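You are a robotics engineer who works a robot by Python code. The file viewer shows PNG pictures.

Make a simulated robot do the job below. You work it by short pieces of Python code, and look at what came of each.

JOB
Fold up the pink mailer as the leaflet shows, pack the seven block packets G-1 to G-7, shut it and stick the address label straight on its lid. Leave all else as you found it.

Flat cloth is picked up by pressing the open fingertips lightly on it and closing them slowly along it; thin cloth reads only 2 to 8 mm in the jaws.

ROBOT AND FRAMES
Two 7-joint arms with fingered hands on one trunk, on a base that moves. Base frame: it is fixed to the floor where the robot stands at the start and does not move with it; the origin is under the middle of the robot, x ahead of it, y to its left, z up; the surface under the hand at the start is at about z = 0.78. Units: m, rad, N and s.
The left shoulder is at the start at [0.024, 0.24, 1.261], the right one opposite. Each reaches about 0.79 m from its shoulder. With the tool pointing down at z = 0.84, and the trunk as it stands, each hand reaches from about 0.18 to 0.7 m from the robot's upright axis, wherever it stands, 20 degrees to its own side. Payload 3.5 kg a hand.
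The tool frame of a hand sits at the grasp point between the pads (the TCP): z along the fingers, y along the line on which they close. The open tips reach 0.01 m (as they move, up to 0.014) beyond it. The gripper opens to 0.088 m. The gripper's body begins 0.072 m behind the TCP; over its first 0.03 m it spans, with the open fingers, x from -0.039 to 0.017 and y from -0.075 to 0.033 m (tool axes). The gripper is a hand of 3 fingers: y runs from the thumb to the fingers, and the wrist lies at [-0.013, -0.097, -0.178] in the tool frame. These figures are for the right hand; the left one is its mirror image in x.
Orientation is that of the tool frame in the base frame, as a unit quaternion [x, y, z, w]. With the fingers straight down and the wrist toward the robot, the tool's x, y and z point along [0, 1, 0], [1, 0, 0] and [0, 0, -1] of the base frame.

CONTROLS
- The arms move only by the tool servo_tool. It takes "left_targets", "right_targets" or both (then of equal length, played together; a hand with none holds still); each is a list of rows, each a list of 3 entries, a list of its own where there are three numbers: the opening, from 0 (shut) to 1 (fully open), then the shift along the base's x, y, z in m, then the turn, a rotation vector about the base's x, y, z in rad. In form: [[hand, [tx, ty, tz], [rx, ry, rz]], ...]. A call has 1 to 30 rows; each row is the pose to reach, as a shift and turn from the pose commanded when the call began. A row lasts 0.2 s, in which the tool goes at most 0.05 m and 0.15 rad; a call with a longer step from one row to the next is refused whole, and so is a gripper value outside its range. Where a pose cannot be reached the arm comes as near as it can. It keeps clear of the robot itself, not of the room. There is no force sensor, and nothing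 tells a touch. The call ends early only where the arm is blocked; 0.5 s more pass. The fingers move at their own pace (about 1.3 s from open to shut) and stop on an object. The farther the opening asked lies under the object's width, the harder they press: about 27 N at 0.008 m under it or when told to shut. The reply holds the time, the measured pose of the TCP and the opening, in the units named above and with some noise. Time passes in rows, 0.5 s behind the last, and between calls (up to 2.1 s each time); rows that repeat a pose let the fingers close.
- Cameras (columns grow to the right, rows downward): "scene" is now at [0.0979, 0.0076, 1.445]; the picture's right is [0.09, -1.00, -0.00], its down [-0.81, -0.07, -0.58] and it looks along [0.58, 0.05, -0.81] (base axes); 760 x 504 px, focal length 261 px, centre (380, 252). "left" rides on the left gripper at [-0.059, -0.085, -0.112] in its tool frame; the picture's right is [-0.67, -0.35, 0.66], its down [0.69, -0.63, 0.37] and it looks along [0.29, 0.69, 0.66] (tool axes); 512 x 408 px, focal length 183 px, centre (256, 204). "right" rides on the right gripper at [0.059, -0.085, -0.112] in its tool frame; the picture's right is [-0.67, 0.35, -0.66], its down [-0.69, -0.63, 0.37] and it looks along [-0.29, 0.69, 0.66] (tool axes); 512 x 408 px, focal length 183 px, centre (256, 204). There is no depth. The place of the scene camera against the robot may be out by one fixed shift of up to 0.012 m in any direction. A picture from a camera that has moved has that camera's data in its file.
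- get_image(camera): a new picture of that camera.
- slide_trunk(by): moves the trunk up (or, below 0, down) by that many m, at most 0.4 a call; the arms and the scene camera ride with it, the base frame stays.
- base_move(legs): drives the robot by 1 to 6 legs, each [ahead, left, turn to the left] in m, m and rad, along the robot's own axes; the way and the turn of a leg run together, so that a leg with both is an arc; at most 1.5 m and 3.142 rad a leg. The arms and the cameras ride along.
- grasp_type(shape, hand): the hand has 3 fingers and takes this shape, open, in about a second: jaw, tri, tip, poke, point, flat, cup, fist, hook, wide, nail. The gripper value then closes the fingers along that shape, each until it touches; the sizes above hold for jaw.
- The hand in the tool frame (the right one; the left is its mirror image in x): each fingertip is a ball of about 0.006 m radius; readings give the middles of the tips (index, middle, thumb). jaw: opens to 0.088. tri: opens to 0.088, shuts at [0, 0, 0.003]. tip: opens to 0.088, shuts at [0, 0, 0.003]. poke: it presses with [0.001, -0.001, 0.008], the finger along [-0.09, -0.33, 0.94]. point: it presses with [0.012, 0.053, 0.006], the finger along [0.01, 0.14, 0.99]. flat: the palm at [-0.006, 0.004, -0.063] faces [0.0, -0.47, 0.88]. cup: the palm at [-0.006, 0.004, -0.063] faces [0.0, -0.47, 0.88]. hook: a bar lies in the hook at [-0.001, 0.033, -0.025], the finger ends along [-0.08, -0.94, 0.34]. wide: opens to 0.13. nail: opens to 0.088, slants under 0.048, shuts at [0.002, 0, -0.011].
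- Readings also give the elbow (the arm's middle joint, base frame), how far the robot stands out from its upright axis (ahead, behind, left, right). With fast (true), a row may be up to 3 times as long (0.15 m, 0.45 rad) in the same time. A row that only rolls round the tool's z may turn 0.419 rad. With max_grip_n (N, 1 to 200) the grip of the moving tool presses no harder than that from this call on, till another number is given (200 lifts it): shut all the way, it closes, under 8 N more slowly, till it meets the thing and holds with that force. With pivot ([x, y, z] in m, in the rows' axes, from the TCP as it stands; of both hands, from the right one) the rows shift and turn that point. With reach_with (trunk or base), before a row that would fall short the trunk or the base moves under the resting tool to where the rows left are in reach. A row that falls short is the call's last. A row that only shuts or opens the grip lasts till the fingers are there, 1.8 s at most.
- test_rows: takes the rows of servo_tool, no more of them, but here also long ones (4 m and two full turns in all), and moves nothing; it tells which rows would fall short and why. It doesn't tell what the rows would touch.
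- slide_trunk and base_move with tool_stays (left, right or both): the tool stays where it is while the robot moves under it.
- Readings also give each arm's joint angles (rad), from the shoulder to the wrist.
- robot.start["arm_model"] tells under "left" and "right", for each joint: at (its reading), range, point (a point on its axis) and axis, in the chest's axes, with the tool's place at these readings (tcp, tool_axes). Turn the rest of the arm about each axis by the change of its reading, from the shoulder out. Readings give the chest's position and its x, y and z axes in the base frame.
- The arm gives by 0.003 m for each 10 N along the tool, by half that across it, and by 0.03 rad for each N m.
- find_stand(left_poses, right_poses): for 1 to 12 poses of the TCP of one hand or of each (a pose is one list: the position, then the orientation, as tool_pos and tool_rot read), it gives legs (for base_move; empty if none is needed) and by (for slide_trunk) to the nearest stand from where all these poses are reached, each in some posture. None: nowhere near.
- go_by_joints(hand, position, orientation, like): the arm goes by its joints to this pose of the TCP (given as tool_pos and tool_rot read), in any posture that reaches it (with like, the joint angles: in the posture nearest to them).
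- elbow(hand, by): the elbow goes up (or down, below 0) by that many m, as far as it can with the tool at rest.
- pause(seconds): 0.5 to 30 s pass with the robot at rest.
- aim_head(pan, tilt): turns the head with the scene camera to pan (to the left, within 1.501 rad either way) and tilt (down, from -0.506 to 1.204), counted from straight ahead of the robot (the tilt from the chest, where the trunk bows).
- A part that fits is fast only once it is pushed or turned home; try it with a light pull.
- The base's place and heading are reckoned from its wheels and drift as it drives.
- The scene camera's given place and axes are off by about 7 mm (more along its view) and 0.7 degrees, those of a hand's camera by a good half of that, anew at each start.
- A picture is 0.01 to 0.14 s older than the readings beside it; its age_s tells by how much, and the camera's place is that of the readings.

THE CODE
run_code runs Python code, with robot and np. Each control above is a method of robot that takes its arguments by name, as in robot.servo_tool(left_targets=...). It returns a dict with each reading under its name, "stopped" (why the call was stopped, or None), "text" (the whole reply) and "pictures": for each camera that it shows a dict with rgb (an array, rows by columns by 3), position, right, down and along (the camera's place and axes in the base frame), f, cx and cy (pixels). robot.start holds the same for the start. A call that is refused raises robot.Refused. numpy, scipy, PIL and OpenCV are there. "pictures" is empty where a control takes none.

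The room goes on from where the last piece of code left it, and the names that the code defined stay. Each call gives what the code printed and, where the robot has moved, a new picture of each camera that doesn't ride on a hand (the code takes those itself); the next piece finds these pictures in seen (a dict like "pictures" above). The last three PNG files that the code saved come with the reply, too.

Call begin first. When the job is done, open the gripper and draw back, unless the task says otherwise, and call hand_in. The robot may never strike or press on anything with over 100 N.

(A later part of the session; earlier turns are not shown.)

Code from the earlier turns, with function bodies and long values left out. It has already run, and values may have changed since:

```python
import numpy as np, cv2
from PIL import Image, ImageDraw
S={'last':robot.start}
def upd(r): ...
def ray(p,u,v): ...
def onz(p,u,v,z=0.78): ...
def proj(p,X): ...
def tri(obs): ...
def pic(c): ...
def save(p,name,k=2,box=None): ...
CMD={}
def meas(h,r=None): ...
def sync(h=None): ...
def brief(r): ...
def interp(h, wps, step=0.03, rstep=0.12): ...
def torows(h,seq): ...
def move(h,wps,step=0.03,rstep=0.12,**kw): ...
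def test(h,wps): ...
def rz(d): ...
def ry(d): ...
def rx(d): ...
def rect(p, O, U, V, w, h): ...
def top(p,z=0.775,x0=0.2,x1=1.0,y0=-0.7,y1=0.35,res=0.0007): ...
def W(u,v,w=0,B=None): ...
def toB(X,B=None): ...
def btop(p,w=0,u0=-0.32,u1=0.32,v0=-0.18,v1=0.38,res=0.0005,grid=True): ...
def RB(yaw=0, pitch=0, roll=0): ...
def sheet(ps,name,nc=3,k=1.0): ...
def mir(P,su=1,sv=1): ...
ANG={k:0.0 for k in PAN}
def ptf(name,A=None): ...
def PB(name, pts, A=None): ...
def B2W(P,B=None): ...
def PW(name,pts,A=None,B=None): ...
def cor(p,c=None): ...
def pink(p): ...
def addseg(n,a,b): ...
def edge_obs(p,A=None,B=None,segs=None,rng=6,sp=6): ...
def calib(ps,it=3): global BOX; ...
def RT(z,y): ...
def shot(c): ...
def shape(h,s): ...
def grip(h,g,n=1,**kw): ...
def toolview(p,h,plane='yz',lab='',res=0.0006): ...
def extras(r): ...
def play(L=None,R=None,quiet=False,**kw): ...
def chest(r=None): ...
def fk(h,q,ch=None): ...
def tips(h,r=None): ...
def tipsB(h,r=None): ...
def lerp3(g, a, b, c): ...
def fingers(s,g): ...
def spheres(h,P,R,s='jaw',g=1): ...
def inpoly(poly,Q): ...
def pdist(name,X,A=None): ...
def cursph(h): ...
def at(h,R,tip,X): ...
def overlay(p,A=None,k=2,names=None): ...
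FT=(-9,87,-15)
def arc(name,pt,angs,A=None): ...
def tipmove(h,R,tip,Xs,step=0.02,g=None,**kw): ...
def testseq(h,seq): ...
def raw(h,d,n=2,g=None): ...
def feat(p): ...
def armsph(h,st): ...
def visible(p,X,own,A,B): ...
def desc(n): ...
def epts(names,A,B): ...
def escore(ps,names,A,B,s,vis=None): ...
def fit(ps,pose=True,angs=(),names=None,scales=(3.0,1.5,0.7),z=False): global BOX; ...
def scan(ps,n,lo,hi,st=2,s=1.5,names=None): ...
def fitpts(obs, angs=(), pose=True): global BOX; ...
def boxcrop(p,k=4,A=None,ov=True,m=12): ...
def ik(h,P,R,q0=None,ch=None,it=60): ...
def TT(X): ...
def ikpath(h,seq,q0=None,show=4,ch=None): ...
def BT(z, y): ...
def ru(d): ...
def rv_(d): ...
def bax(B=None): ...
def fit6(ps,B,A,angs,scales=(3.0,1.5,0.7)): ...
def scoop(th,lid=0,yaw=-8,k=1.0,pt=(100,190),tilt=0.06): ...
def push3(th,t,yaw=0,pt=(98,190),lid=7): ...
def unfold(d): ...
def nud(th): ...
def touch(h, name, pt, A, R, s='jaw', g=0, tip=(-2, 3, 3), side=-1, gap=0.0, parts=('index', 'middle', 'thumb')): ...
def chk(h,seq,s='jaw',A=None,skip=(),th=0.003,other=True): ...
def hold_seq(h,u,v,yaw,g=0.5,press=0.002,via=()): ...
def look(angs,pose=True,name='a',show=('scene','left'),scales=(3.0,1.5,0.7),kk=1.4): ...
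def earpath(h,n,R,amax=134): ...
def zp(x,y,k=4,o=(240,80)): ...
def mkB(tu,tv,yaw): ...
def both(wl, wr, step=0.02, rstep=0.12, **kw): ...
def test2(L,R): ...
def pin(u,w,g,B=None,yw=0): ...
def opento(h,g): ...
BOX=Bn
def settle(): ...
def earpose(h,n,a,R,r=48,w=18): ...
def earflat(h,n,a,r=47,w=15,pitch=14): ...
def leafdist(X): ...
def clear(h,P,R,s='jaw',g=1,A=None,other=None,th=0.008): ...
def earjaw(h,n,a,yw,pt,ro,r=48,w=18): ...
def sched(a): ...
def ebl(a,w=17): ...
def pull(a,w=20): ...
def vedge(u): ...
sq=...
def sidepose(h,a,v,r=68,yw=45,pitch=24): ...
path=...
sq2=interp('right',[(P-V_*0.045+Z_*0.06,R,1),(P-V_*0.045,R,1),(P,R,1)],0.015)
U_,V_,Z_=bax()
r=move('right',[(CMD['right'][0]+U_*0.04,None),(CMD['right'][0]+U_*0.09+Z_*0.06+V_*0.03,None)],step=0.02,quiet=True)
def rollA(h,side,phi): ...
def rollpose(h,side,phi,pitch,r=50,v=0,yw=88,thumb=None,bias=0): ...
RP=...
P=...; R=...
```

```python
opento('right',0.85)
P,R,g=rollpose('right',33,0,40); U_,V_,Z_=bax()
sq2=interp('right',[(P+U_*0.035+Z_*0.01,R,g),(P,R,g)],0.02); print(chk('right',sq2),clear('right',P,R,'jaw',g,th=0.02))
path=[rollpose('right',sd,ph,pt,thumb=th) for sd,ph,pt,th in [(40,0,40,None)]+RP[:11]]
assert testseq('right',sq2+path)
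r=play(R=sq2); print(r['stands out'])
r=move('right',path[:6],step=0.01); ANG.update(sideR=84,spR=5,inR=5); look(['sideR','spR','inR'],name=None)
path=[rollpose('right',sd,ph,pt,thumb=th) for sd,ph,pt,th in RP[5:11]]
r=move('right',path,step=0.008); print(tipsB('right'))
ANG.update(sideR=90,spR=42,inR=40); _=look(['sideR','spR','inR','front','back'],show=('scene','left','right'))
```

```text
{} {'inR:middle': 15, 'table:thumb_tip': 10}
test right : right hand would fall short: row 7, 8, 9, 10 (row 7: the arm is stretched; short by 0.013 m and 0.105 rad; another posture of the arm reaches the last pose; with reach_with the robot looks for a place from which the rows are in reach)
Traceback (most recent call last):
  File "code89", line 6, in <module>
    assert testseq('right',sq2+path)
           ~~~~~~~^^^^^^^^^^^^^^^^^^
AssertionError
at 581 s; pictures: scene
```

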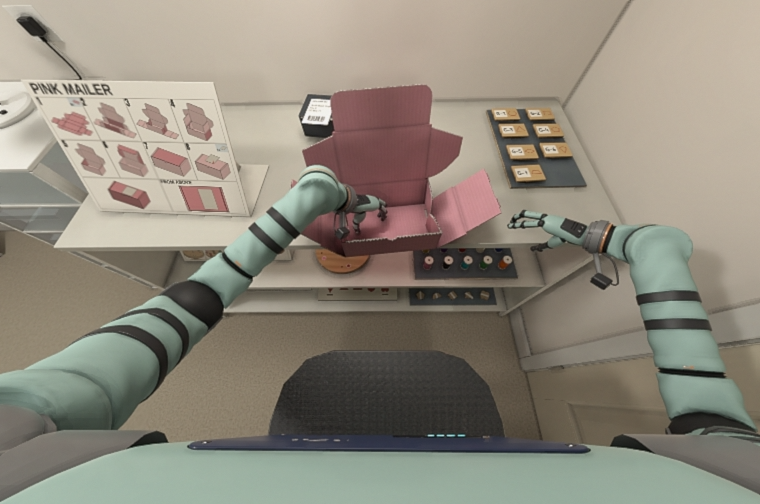

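```python
def rp(h,sd,ph,pt,th,**k): return rollpose(h,sd,ph,pt,thumb=th,yw=float(np.interp(sd,[40,84],[62,88])),v=-5,**k)
P,R,g=rp('right',33,0,40,None)
sq2=interp('right',[(P+U_*0.035+Z_*0.01,R,g),(P,R,g)],0.02); print(chk('right',sq2),clear('right',P,R,'jaw',g,th=0.02))
path=[rp('right',*x) for x in [(40,0,40,None)]+RP]
assert testseq('right',sq2+path)
r=play(R=sq2); print(r['stands out'])
r=move('right',path[:6],step=0.01); ANG.update(sideR=84,spR=5,inR=5); look(['sideR','spR','inR'],name=None)
r=move('right',[rp('right',*x) for x in RP[5:11]],step=0.008); print(tipsB('right'))
ANG.update(sideR=90,spR=42,inR=40); _=look(['sideR','spR','inR','front','back'],show=('scene','left','right'))
```

```text
{} {'inR:middle': 17, 'table:thumb_tip': 10}
test right : every row is in reach
t=582.7 stop=None
  l pos=[0.4377 0.0204 0.7917] err(mm)=[ 1.5 -4.5  8.4] rerr=[0.002 0.    0.002] w=0.0605
  r pos=[ 0.3815 -0.2847  0.8268] err(mm)=[ 0.5 -0.2 -0. ] rerr=[-0.002  0.001  0.002] w=0.0746
[0.547, 0.255, 0.382, 0.505]
t=586.3 stop=None
  l pos=[0.4377 0.0204 0.7917] err(mm)=[ 1.5 -4.5  8.4] rerr=[0.    0.    0.002] w=0.0605
  r pos=[ 0.4042 -0.1838  0.8982] err(mm)=[ 1.5 -1.9  1.5] rerr=[-0.003 -0.003 -0.002] w=0.0732
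fit [ 0.4215 -0.0214  0.7833] -3.6 {'sideR': 85.9, 'spR': 4.1, 'inR': 3.9} score 0.367
t=589.4 stop=None
  l pos=[0.4376 0.0206 0.7917] err(mm)=[ 1.4 -4.3  8.4] rerr=[0.    0.    0.002] w=0.0605
  r pos=[ 0.406  -0.1231  0.8756] err(mm)=[-0.7 -0.7  3.3] rerr=[-0.003 -0.003  0.002] w=0.0686
[[ 62.6 -12.3 103. ]
 [ 62.2   1.2 103.8]
 [141.9 -10.1  76.4]]
fit [ 0.4209 -0.0211  0.7833] -3.74 {'sideR': 90.9, 'spR': 40.1, 'inR': 38.1, 'front': 86.0, 'back': 78.1} score 0.392
at 590 s; pictures: scene, a.png
```

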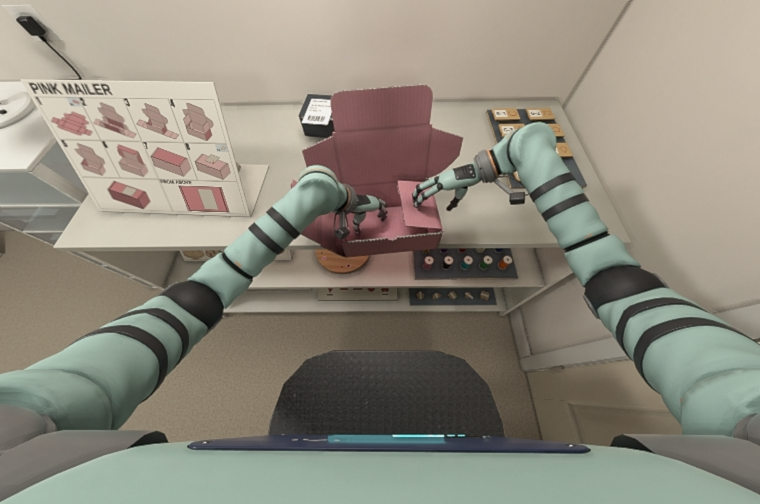

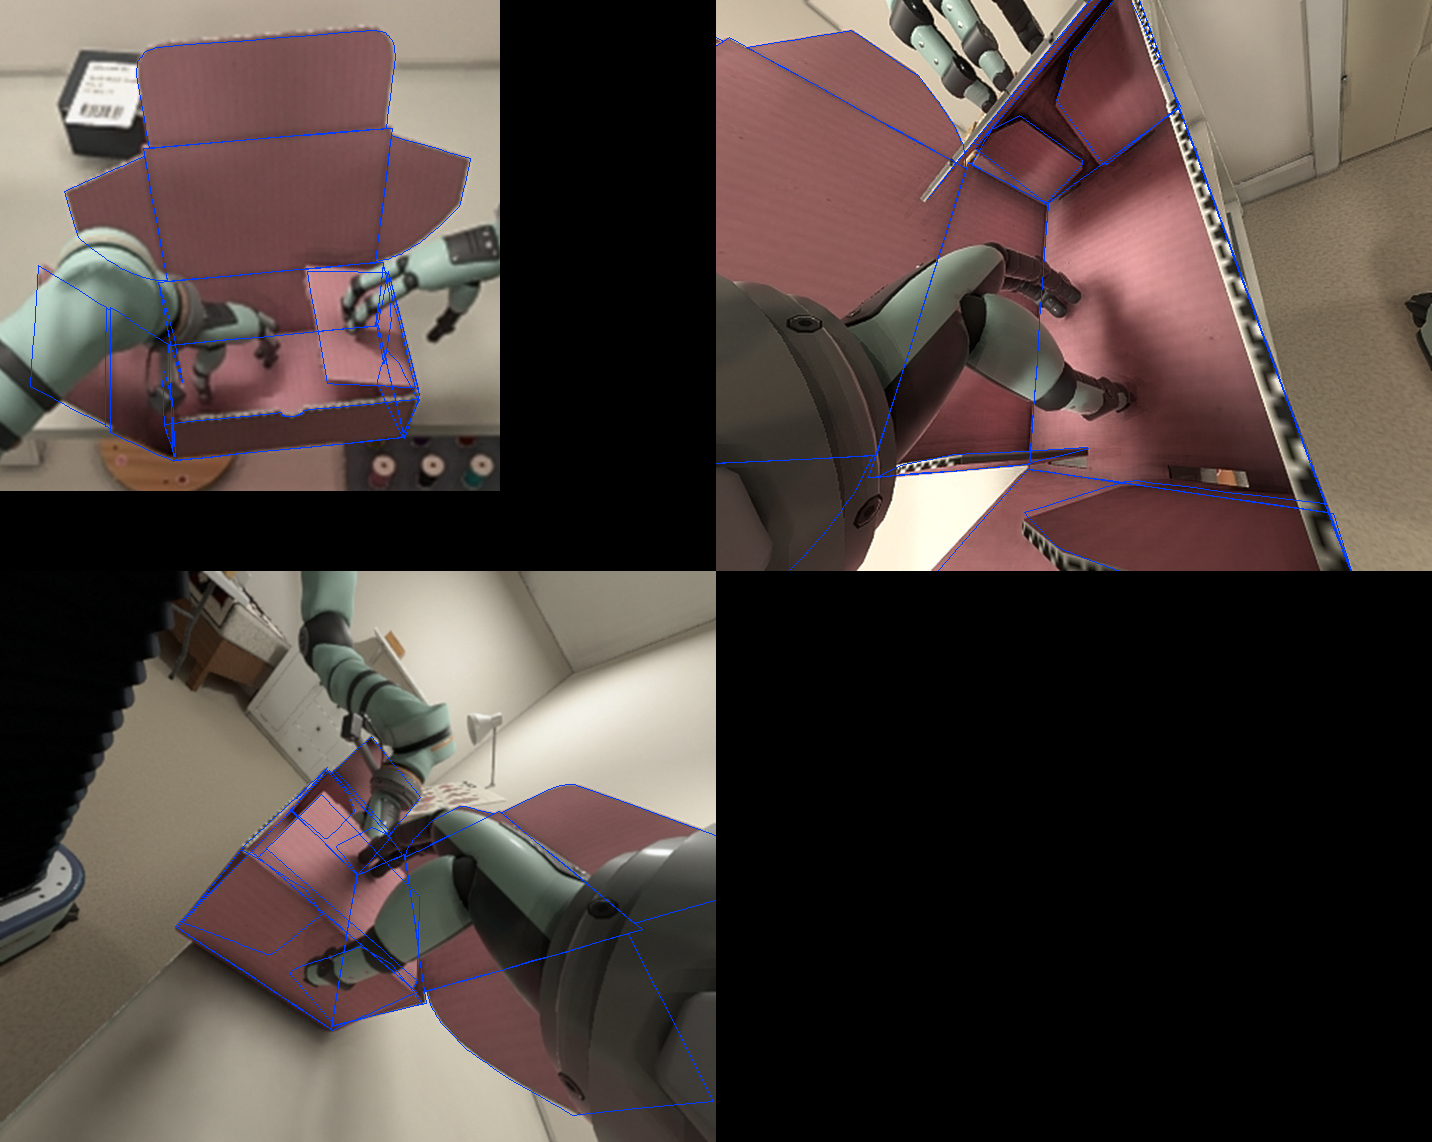

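```python
def fixg(path,g0):
    out=[]
    for P,R,g in path:
        if abs(g-g0)<0.04: g=g0
        out.append((P,R,g,2)); g0=g
    return out
path=fixg([rp('right',*x) for x in RP[11:16]],CMD['right'][2]); print([round(p[2],2) for p in path])
r=move('right',path,step=0.008); print(tipsB('right'),r['right_grip_width'])
ANG.update(sideR=90,spR=72,inR=70,eFR=97,back=80,front=89); _=look(['sideR','spR','inR','front','back'],show=('scene','left'))
```

```text
[0.64, 0.64, 0.56, 0.49, 0.41]
t=592.0 stop=None
  l pos=[0.4375 0.0209 0.7918] err(mm)=[ 1.3 -4.   8.5] rerr=[0.002 0.    0.002] w=0.0605
  r pos=[ 0.407  -0.1197  0.8352] err(mm)=[ 0.3 -0.6  4.2] rerr=[ 0.004 -0.002 -0.   ] w=0.0369
[[ 73.8 -12.   52.2]
 [ 72.2   2.   52.6]
 [120.8  -7.3  46.8]] 0.0369
fit [ 0.4208 -0.0217  0.7833] -3.75 {'sideR': 90.2, 'spR': 71.8, 'inR': 70.0, 'front': 87.4, 'back': 79.0} score 0.37
at 592 s; pictures: scene, a.png
```

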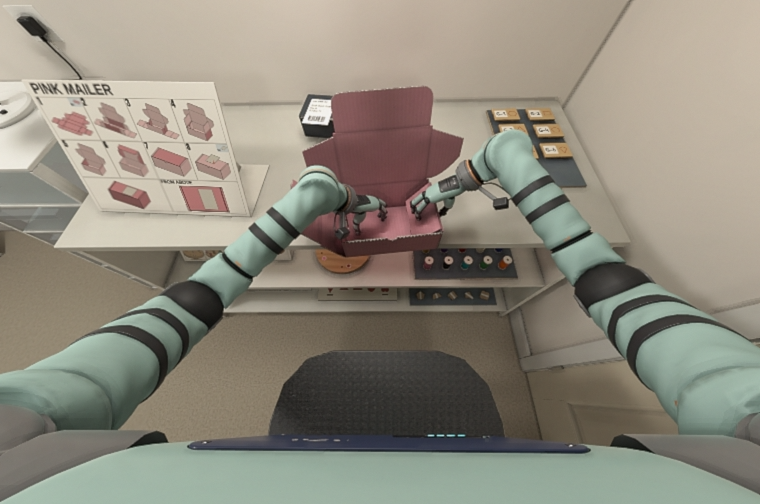

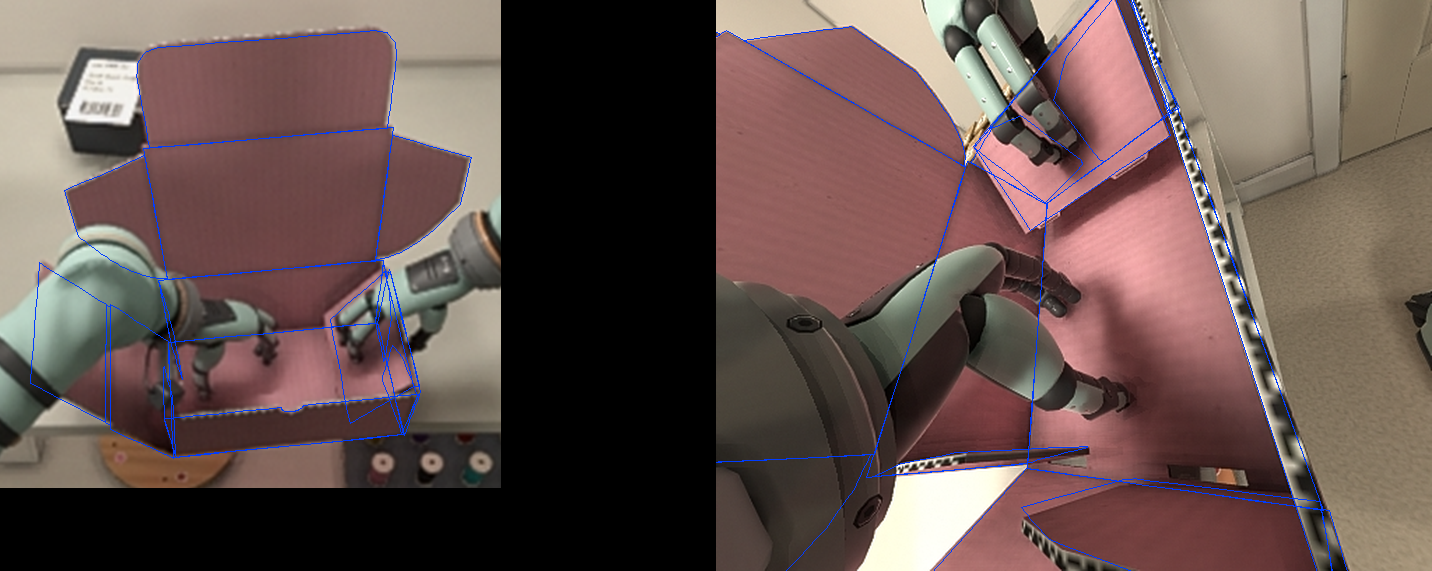

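```python
path=fixg([rp('right',*x) for x in RP[16:19]],CMD['right'][2]); print([round(p[2],2) for p in path])
r=move('right',path[:2],step=0.008); print(tipsB('right'),r['right_grip_width']); l1=shot('left')
r=move('right',path[2:],step=0.008); print(tipsB('right'),r['right_grip_width']); l2=shot('left')
r=move('right',[(W(0.1115,-0.007,0.036),RB(88),0.02,4)],step=0.008); print(tipsB('right'),r['right_grip_width']); l3=shot('left')
sheet([np.array(Image.fromarray(l['rgb']).crop((170,0,340,190)).resize((510,570),Image.LANCZOS)) for l in (l1,l2,l3)],'a',3)
```

```text
[0.31, 0.22, 0.14]
t=593.2 stop=None
  l pos=[0.4372 0.0223 0.793 ] err(mm)=[ 1.  -2.6  9.7] rerr=[0.    0.    0.002] w=0.0604
  r pos=[ 0.4076 -0.1233  0.8312] err(mm)=[1.3 4.2 9.1] rerr=[ 0.017 -0.003  0.002] w=0.0392
[[ 74.2 -10.7  45.8]
 [ 73.6   3.   46.4]
 [122.3  -8.4  44.7]] 0.0392
t=594.4 stop=None
  l pos=[0.4371 0.0225 0.7931] err(mm)=[ 0.9 -2.4  9.8] rerr=[0.    0.    0.002] w=0.0604
  r pos=[ 0.4066 -0.125   0.8304] err(mm)=[ 0.4  5.8 10.2] rerr=[ 0.02  -0.005  0.004] w=0.0399
[[ 75.8 -11.2  44.1]
 [ 73.8   2.3  45.2]
 [124.2  -9.2  44.6]] 0.0399
t=600.6 stop=None
  l pos=[0.4371 0.0225 0.7931] err(mm)=[ 0.9 -2.4  9.8] rerr=[0. 0. 0.] w=0.0604
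  r pos=[ 0.4082 -0.1274  0.8302] err(mm)=[ 1.7  5.1 10.9] rerr=[ 0.02  -0.005  0.006] w=0.0407
[[ 77.1  -9.9  43.7]
 [ 76.1   4.   45. ]
 [126.5  -7.4  44.4]] 0.0407
at 601 s; pictures: scene, a.png
```

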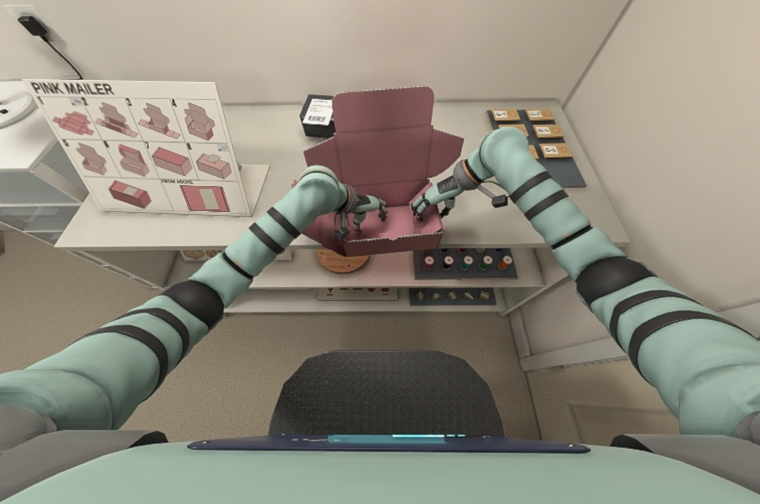

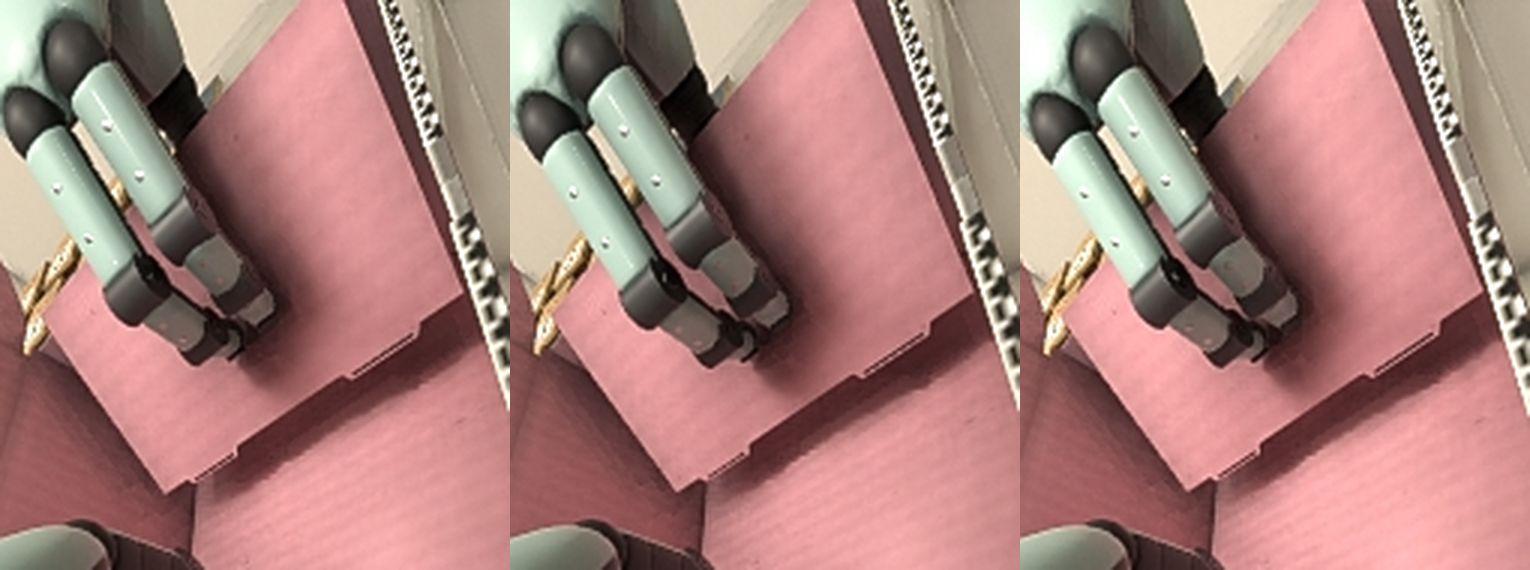

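```python
ANG.update(sideR=87,spR=75,inR=75); ims=look(['sideR','spR','inR','front','back'],name=None,show=('left','right'),scales=(1.5,0.7))
ps=S['ps']; print(S['last']['right_fingertips'])
sheet([np.array(overlay(ps['left'],k=2)),np.array(Image.fromarray(ps['right']['rgb']).resize((1024,816),Image.LANCZOS))],'a',2)
P,R=meas('right'); r=move('right',[(P-[0,0,0.002],None,0.40,3)]); print(r['right_grip_width'])
```

```text
fit [ 0.423  -0.0211  0.7833] -3.74 {'sideR': 90.0, 'spR': 74.6, 'inR': 74.7, 'front': 85.5, 'back': 79.7} score 0.387
[[0.0051, 0.029, 0.0038], [-0.0088, 0.0304, 0.0025], [0.0012, -0.0203, 0.0021]]
t=606.3 stop=None
  l pos=[0.4371 0.0227 0.7925] err(mm)=[ 0.9 -2.2  9.2] rerr=[0. 0. 0.] w=0.0601
  r pos=[ 0.4087 -0.1239  0.8324] err(mm)=[0.5 3.5 4.2] rerr=[ 0.004 -0.     0.006] w=0.0389
0.0389
at 606 s; pictures: scene
```

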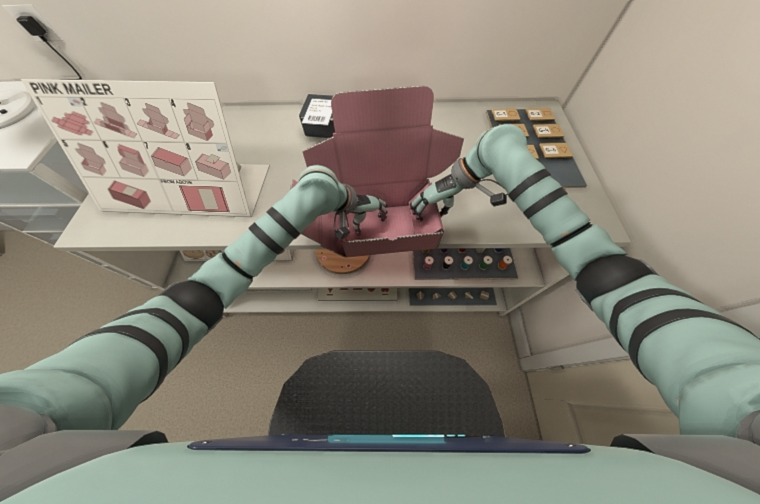

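View /workdir/runs/start0/a.png

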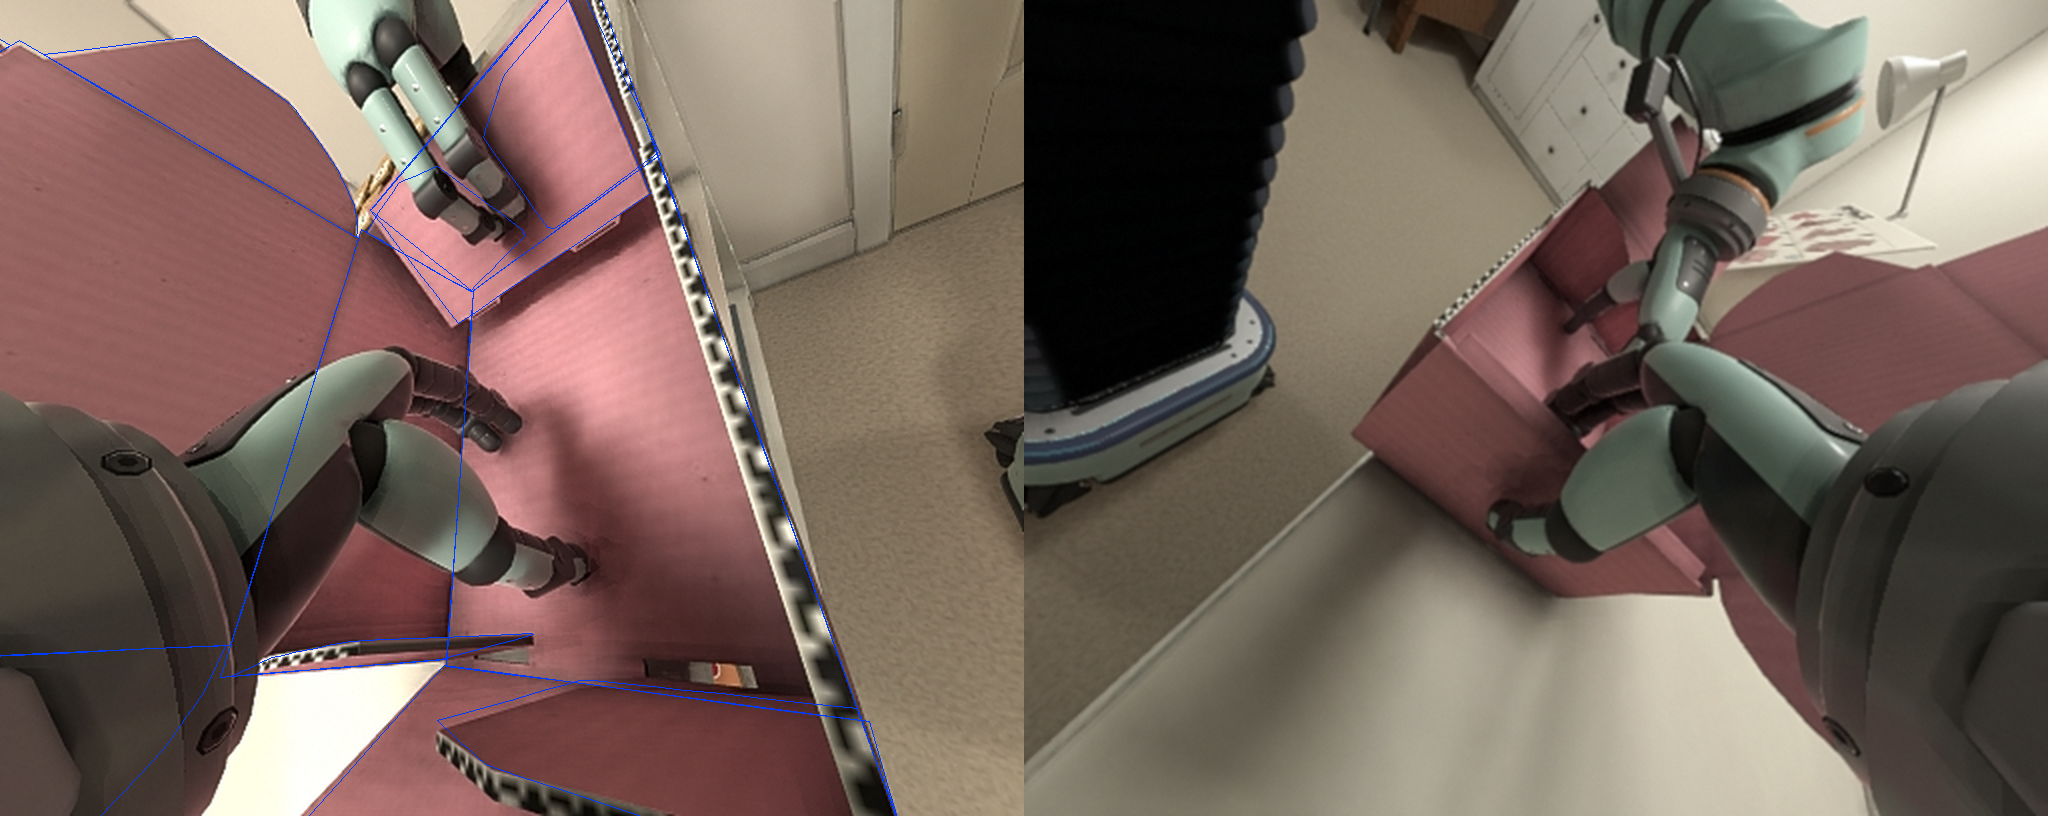

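```python
BOX['c'][:2]=[0.4215,-0.0212]
for x in RP[16:17]:
    P,R,g=rp('right',*x); r=move('right',[(P+[0,0,0.003],R,g,4)],step=0.008,max_grip_n=200); print(g,tipsB('right'),r['right_grip_width'],r['right_fingertips'])
l1=shot('left'); ANG.update(spR=77,inR=77); look(['sideR','spR','inR','front','back'],name=None,scales=(1.5,0.7))
save(l1,'a',3,(170,0,340,190))
```

```text
t=607.4 stop=None
  l pos=[0.4372 0.0224 0.7925] err(mm)=[ 1.  -2.5  9.2] rerr=[0.    0.    0.002] w=0.0607
  r pos=[ 0.4082 -0.1226  0.8318] err(mm)=[1.1 0.6 3.2] rerr=[-0.002 -0.004  0.002] w=0.0378
0.30976369734662823 [[ 76.7 -10.7  47.2]
 [ 75.8   3.2  47.9]
 [121.4  -8.7  45.5]] 0.0378 [[0.0049, 0.0251, 0.003], [-0.009, 0.0265, 0.0025], [0.0014, -0.0196, 0.0017]]
fit [ 0.4213 -0.0216  0.7833] -3.73 {'sideR': 89.7, 'spR': 67.8, 'inR': 72.2, 'front': 85.7, 'back': 79.5} score 0.363
at 607 s; pictures: scene, a.png
```

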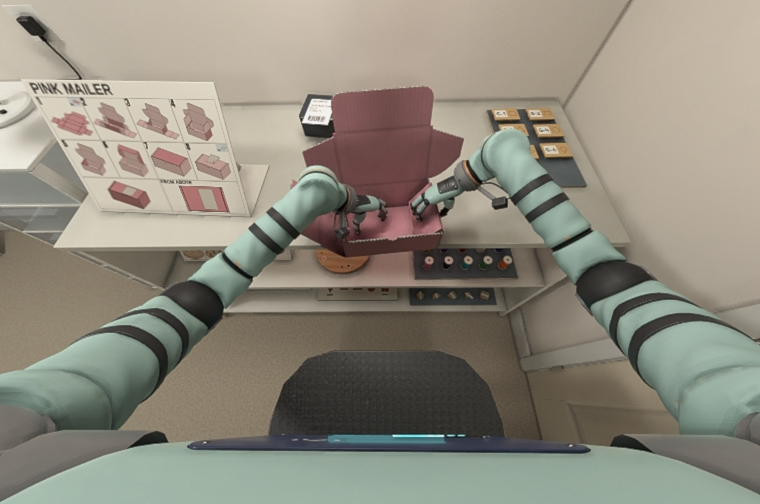

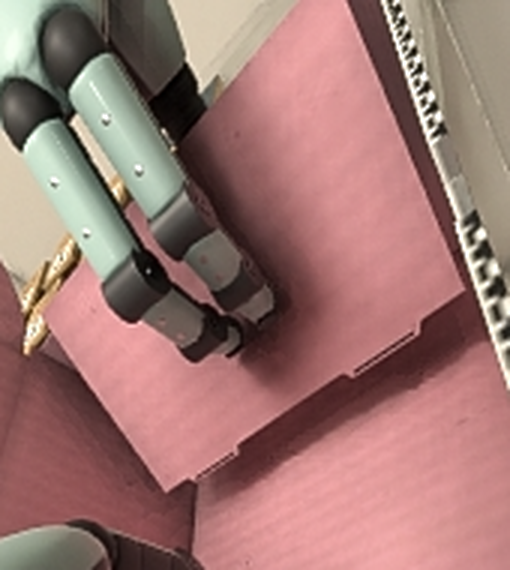

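```python
for i in range(2):
    r=move('right',[(None,None,0.0,3)],max_grip_n=200); print(tipsB('right'),r['right_grip_width'],r['right_fingertips'])
print(r['text'][-900:])
l1=shot('left'); save(l1,'a',3,(170,0,340,190))
```

```text
t=608.1 stop=None
  l pos=[0.4372 0.0225 0.7925] err(mm)=[ 1.  -2.4  9.2] rerr=[0.    0.    0.002] w=0.0607
  r pos=[ 0.4082 -0.1229  0.8321] err(mm)=[1.1 0.3 3.5] rerr=[-0.002 -0.004  0.002] w=0.0378
[[ 76.5 -10.5  47.5]
 [ 75.6   3.4  48.2]
 [121.3  -8.5  45.8]] 0.0378 [[0.0049, 0.0251, 0.003], [-0.009, 0.0265, 0.0025], [0.0014, -0.0196, 0.0017]]
t=608.8 stop=None
  l pos=[0.4372 0.0224 0.7925] err(mm)=[ 1.  -2.5  9.2] rerr=[0.    0.    0.002] w=0.0607
  r pos=[ 0.4082 -0.1229  0.8321] err(mm)=[1.1 0.3 3.5] rerr=[-0.002 -0.004  0.002] w=0.0378
[[ 76.5 -10.5  47.5]
 [ 75.6   3.4  48.2]
 [121.3  -8.5  45.8]] 0.0378 [[0.0049, 0.0251, 0.003], [-0.009, 0.0265, 0.0025], [0.0014, -0.0196, 0.0017]]
t_fingertips: [[-0.0047, 0.0361, 0.0031], [0.0104, 0.0368, 0.0031], [-0.0001, -0.036, 0.0034]]
left_joint angles: [0.661, 0.363, -0.618, 1.51, 1.136, -1.302, 0.106]
left_elbow: [0.2242, 0.3328, 0.9478]
right_tool_pos: [0.4082, -0.1229, 0.8321]
right_tool_rot: [0.049, 0.998, 0.034, 0.004]
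right_grip_width: 0.0378
right_shape: jaw
right_fingertips: [[0.0049, 0.0251, 0.003], [-0.009, 0.0265, 0.0025], [0.0014, -0.0196, 0.0017]]
right_joint angles: [0.73, 0.478, -0.438, 1.367, 1.857, -1.717, -0.614]
right_elbow: [0.1291, -0.309, 0.9782]
right joints allow a turn about the tool's z of: [2.443, -3.316]
trunk travel left (down, up): [-0.258, 0.196]
robot x, y, heading: [-0.0635, 0.0688, -0.177]
stands out: [0.572, 0.255, 0.382, 0.415]
chest position: [-0.0584, 0.071, 1.1827]
chest axes: [[0.9796, -0.1721, -0.1038], [0.1731, 0.9849, 0.0003], [0.1021, -0.0182, 0.9946]]
head pan, tilt: [0.0, 0.979]
at 609 s; pictures: scene, a.png
```

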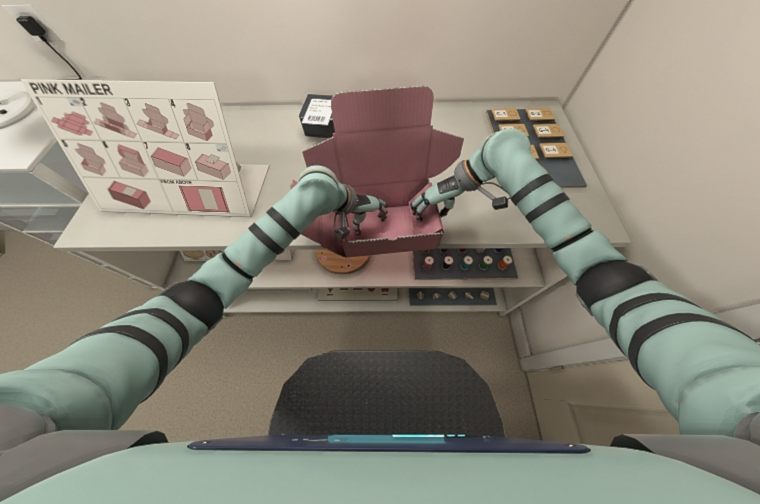

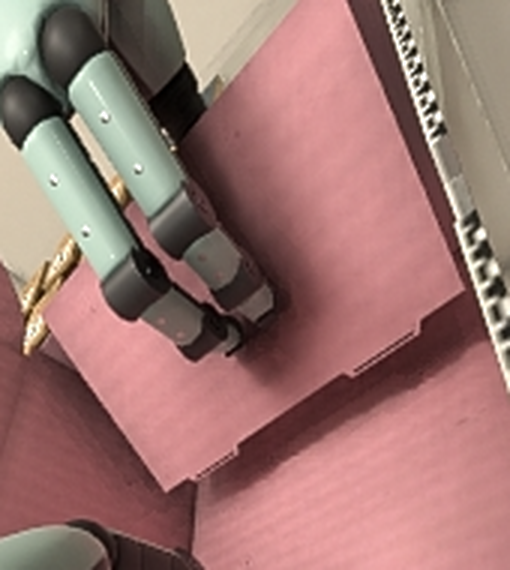

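```python
ANG.update(sideR=90,spR=72,inR=74,eFR=96,eBR=92,back=79.7,eBL=100.5)
def earpin(back,g,dw=0):
    A=dict(ANG,back=back); return PW('eBL',(-(112+47),69.7+46,-0.9),A)[0]+[0,0,dw],RB(-78,0,14),g
for b,g,dw in ((79.7,0.3,0.06),(79.7,0.3,0.0),(79.7,0,0),(90,0,0)):
    P,R,g=earpin(b,g,dw); print(b,np.round(toB(P)*1000),clear('left',P,R,'jaw',g,dict(ANG,back=b),cursph('right'),0.010))
wl=[(CMD['left'][0]+[0,0,0.02],None,0.5),(W(-0.05,0.015,0.11),RB(-70,0,8),0.5),earpin(79.7,0.35,0.065),earpin(79.7,0.35)]
sq=interp('left',wl,0.015); print(chk('left',sq,skip=('base','table'),th=0.006)); testseq('left',sq)
```

```text
79.7 [-104.   32.  114.] {}
79.7 [-104.   32.   54.] {}
79.7 [-104.   32.   54.] {'eBL:index': 6, 'eBL:index_tip': 0, 'eBL:middle_tip': -1, 'eBL:thumb': 7, 'eBL:thumb_tip': 0}
90 [-104.   23.   46.] {'eBL:index': 6, 'eBL:index_tip': 0, 'eBL:middle_tip': -1, 'eBL:thumb': 7, 'eBL:thumb_tip': 0}
{}
test left : every row is in reach
at 609 s; pictures: scene
```

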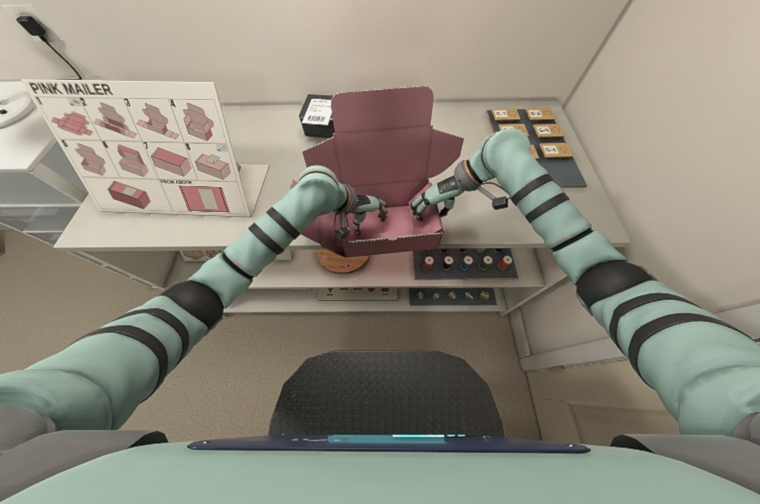

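```python
P,R,g=rp('right',90,130,10,122.5); r=move('right',[(P,R,g,4)],step=0.008); print(g,r['right_grip_width'],tipsB('right'))
r=move('left',wl[:3],step=0.015); print(opento('left',0.35))
ANG.update(spR=65,inR=65); _=look(['sideR','spR','inR','front','back','eBL','sideL'],show=('scene','left'))
```

```text
t=609.9 stop=None
  l pos=[0.4386 0.0215 0.7926] err(mm)=[ 2.4 -3.4  9.3] rerr=[0.    0.    0.002] w=0.0607
  r pos=[ 0.4082 -0.1153  0.8434] err(mm)=[1.1 0.1 2.8] rerr=[-0.004  0.005  0.002] w=0.045
0.5129808191734466 0.045 [[ 65.2 -10.6  62.7]
 [ 66.2   2.8  61. ]
 [122.2  -8.1  52.6]]
t=613.7 stop=None
  l pos=[0.4621 0.0798 0.9013] err(mm)=[ 1.8 -0.6 -0.6] rerr=[-0.007 -0.001 -0.004] w=0.031
  r pos=[ 0.409  -0.1151  0.8417] err(mm)=[1.9 0.3 1.1] rerr=[-0.004  0.005  0.002] w=0.0451
0.031
fit [ 0.4222 -0.022   0.7833] -3.84 {'sideR': 87.2, 'spR': 64.5, 'inR': 64.9, 'front': 87.7, 'back': 78.8, 'eBL': 100.6, 'sideL': 56.6} score 0.385
at 614 s; pictures: scene, a.png
```

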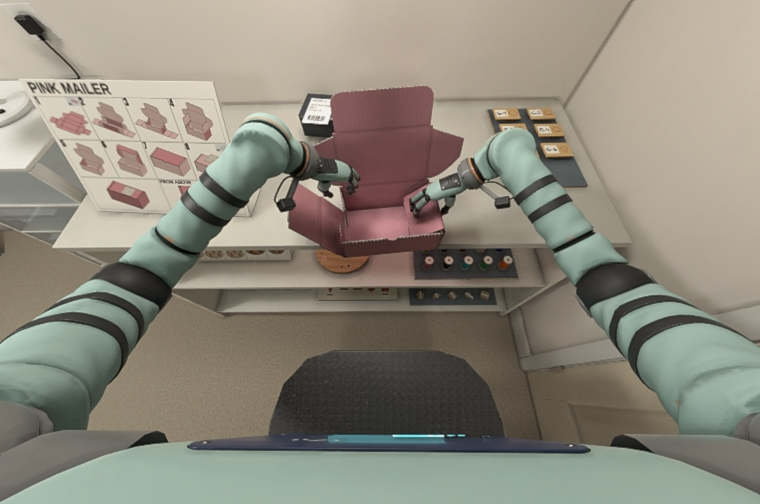

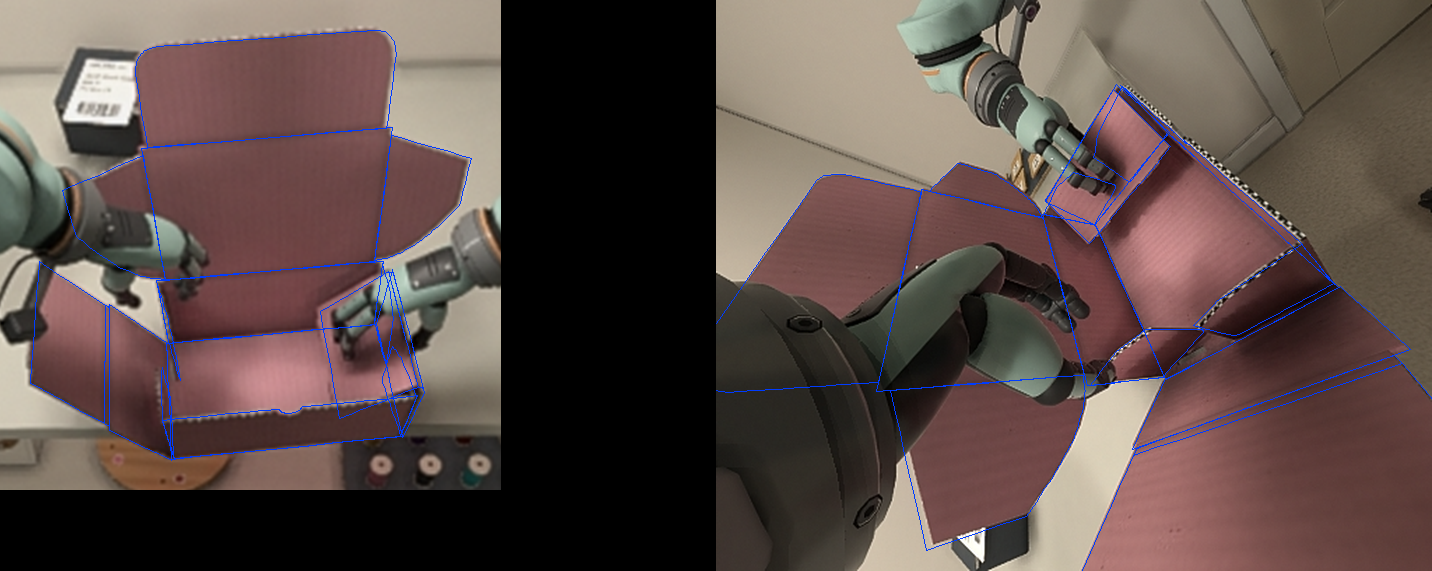

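```python
r=move('left',[earpin(79,0.35)],step=0.012); r=move('left',[(None,None,0.0)],max_grip_n=20); print(r['left_fingertips'])
r=move('left',[(*earpin(b,0)[:2],0,2) for b in (82,85,88,90.5)],step=0.004)
ANG.update(back=89); _=look(['sideR','spR','inR','front','back','lid','eBL'],show=('scene','right'))
```

```text
t=615.7 stop=None
  l pos=[0.4617 0.0802 0.8371] err(mm)=[-0.4  0.4 -0.2] rerr=[-0.003  0.001 -0.004] w=0.031
  r pos=[ 0.4089 -0.1151  0.8415] err(mm)=[1.8 0.3 0.9] rerr=[-0.004  0.005  0.002] w=0.0448
t=617.6 stop=None
  l pos=[0.4622 0.0788 0.8372] err(mm)=[ 0.1 -1.  -0.1] rerr=[-0.003 -0.001 -0.002] w=0.0
  r pos=[ 0.409  -0.1152  0.8416] err(mm)=[1.9 0.2 1. ] rerr=[-0.004  0.005  0.002] w=0.0449
[[-0.0049, 0.0015, 0.0026], [0.0088, 0.0036, 0.0032], [0.0005, -0.0083, 0.0015]]
t=619.5 stop=None
  l pos=[0.4529 0.0795 0.8295] err(mm)=[ 0.8 -0.9  0.6] rerr=[-0.007 -0.003 -0.004] w=0.0
  r pos=[ 0.4088 -0.1152  0.8416] err(mm)=[1.7 0.2 1. ] rerr=[-0.004  0.005  0.002] w=0.0448
fit [ 0.4215 -0.022   0.7833] -3.36 {'sideR': 88.4, 'spR': 60.7, 'inR': 64.0, 'front': 87.8, 'back': 89.0, 'lid': 1.5, 'eBL': 96.4} score 0.392
at 619 s; pictures: scene, a.png
```

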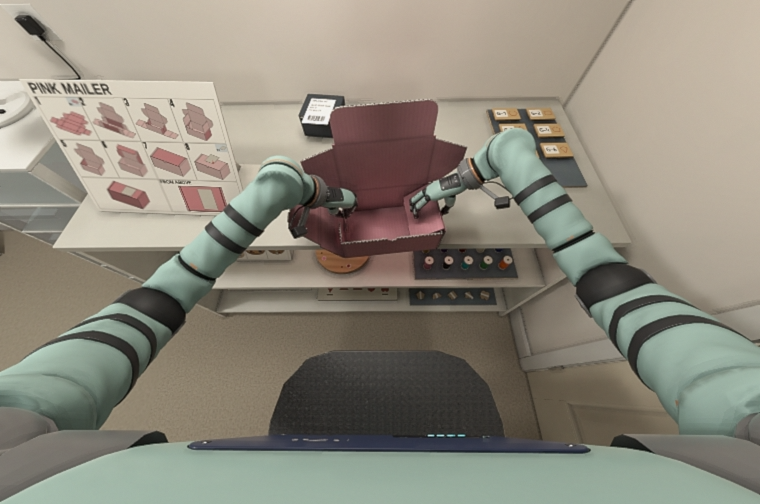

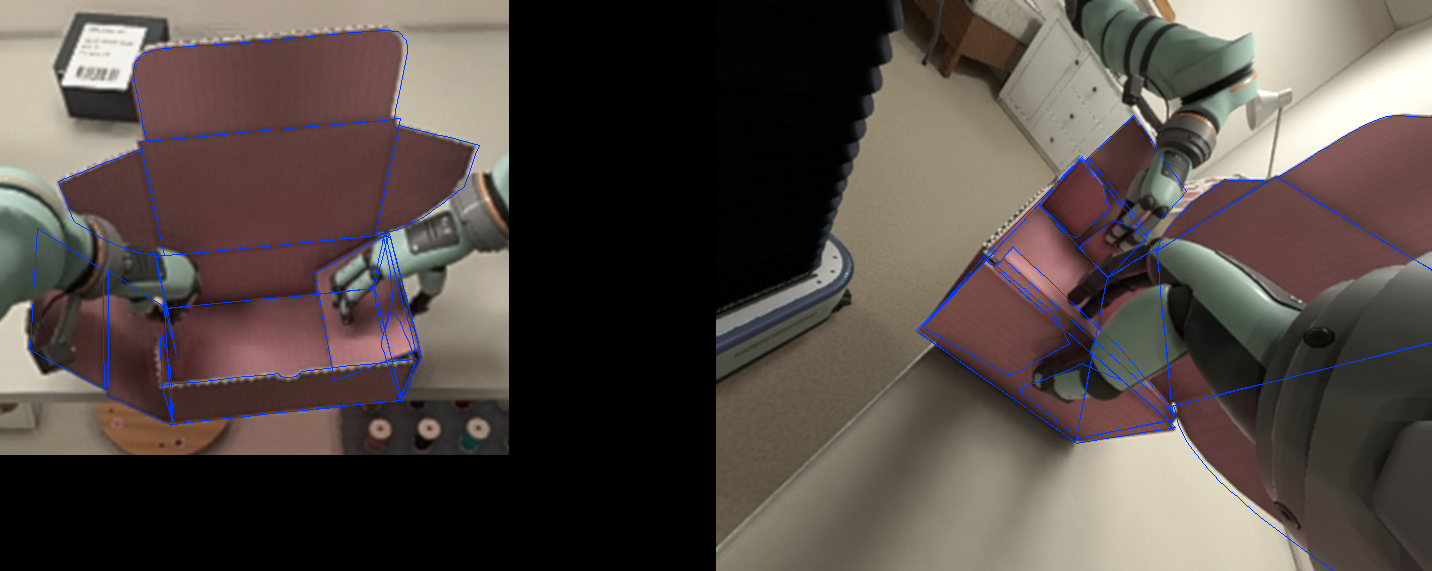

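```python
for ph,pt in ((140,9),(150,6),(160,4),(168,2),(175,0)):
    P,R,g=rp('right',90,ph,pt,122.0,r=52); r=move('right',[(P,R,g,3)],step=0.008,quiet=True,max_grip_n=200)
    e=(meas('right')[0]-P)*1000; print(ph,round(g*88,1),r['right_grip_width'],np.round(e,1),tipsB('right').ravel())
    if r['right_grip_width']*1000-g*88>9: break
l1=shot('left'); sheet([l1,shot('right')],'a',2,1.4)
```

```text
140 40.7 0.0306 [ 3.1 -0.4  1.7] [ 76.2  -9.6  50.2  75.9   4.8  51.3 114.5  -5.7  46.4]
150 33.7 0.0333 [ 0.8 -0.6  0.2] [ 77.5 -10.7  43.3  77.1   3.3  43.7 120.7  -7.8  40.2]
160 25.9 0.019 [ 0.8 -2.1  0.1] [ 90.  -11.   38.3  89.7   2.4  37.7 113.4  -6.2  39.3]
168 19.1 0.0202 [-0.6 -0.3 -0.3] [ 90.7 -12.4  33.9  90.    1.3  34.1 122.5  -9.1  33.2]
175 12.9 0.0142 [-0.8 -1.6  2.2] [ 97.6 -12.7  35.6  98.4   0.9  35.6 115.1  -9.7  37.7]
at 626 s; pictures: scene, a.png
```

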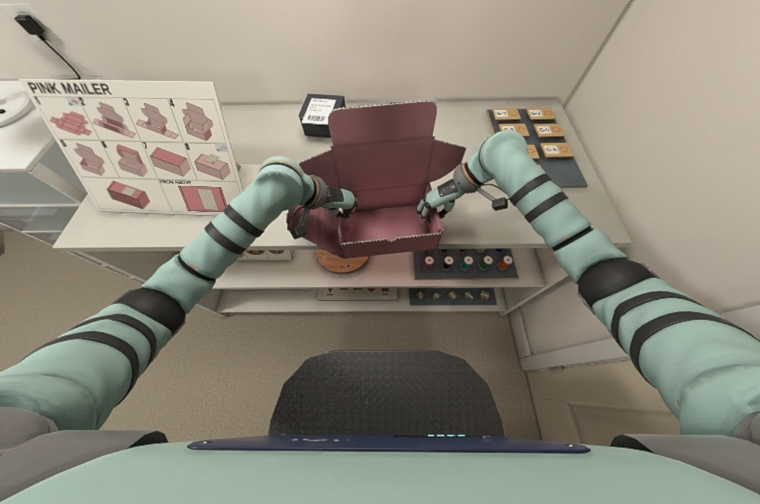

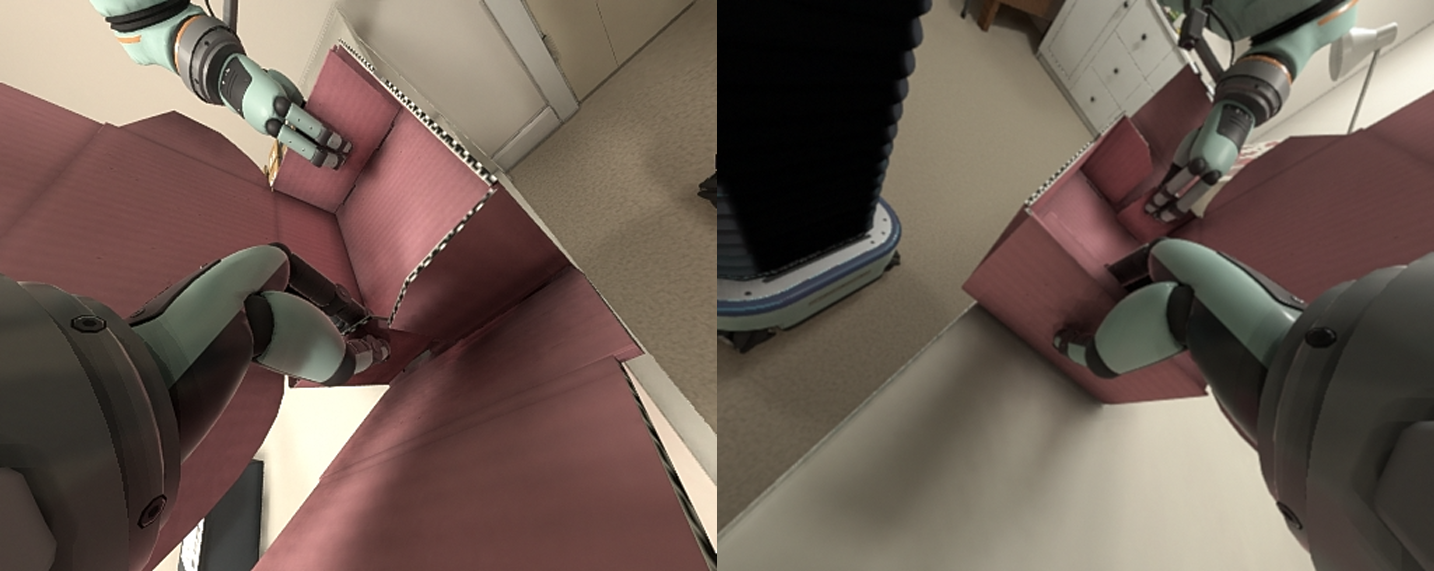

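```python
import inspect
print(BOX,ANG)
print(RP)
ps=[shot(c) for c in ('scene','left','right')]
save(ps[0],'s.png',2)
save(ps[1],'l.png',2)
save(ps[2],'r.png',2)
```

```text
{'c': array([ 0.4215, -0.022 ,  0.7833]), 'yaw': np.float64(-3.3645903114150286)} {'base': 0.0, 'front': np.float64(87.820501415882), 'back': np.float64(89.01226646983315), 'lid': np.float64(1.4537317606635556), 'tuck': 0.0, 'eFR': 96, 'eBR': 92, 'sideR': np.float64(88.37143389690941), 'spR': np.float64(60.65900792048344), 'inR': np.float64(63.96600965510762), 'dustR': np.float64(1.9270830373208898), 'eFL': np.float64(90.04644752217435), 'eBL': np.float64(96.37921534082092), 'sideL': np.float64(56.57324195752021), 'spL': 0.0, 'inL': np.float64(1.104531462573965), 'dustL': 0.0}
[(46, 0, 40, None), (56, 0, 40, None), (66, 4, 40, None), (76, 8, 40, None), (84, 11, 40, None), (90, 15, 38, None), (90, 28, 35, None), (90, 42, 32, None), (90, 56, 28, None), (90, 70, 24, None), (90, 84, 20, 140), (90, 98, 17, 125), (90, 110, 15, 123), (90, 122, 13, 122.5), (90, 134, 10, 122.5), (90, 146, 7, 122.5), (90, 158, 4, 122.5), (90, 168, 2, 122.5), (90, 176, 0, 122.5)]
at 626 s; pictures: s.png.png, l.png.png, r.png.png
```

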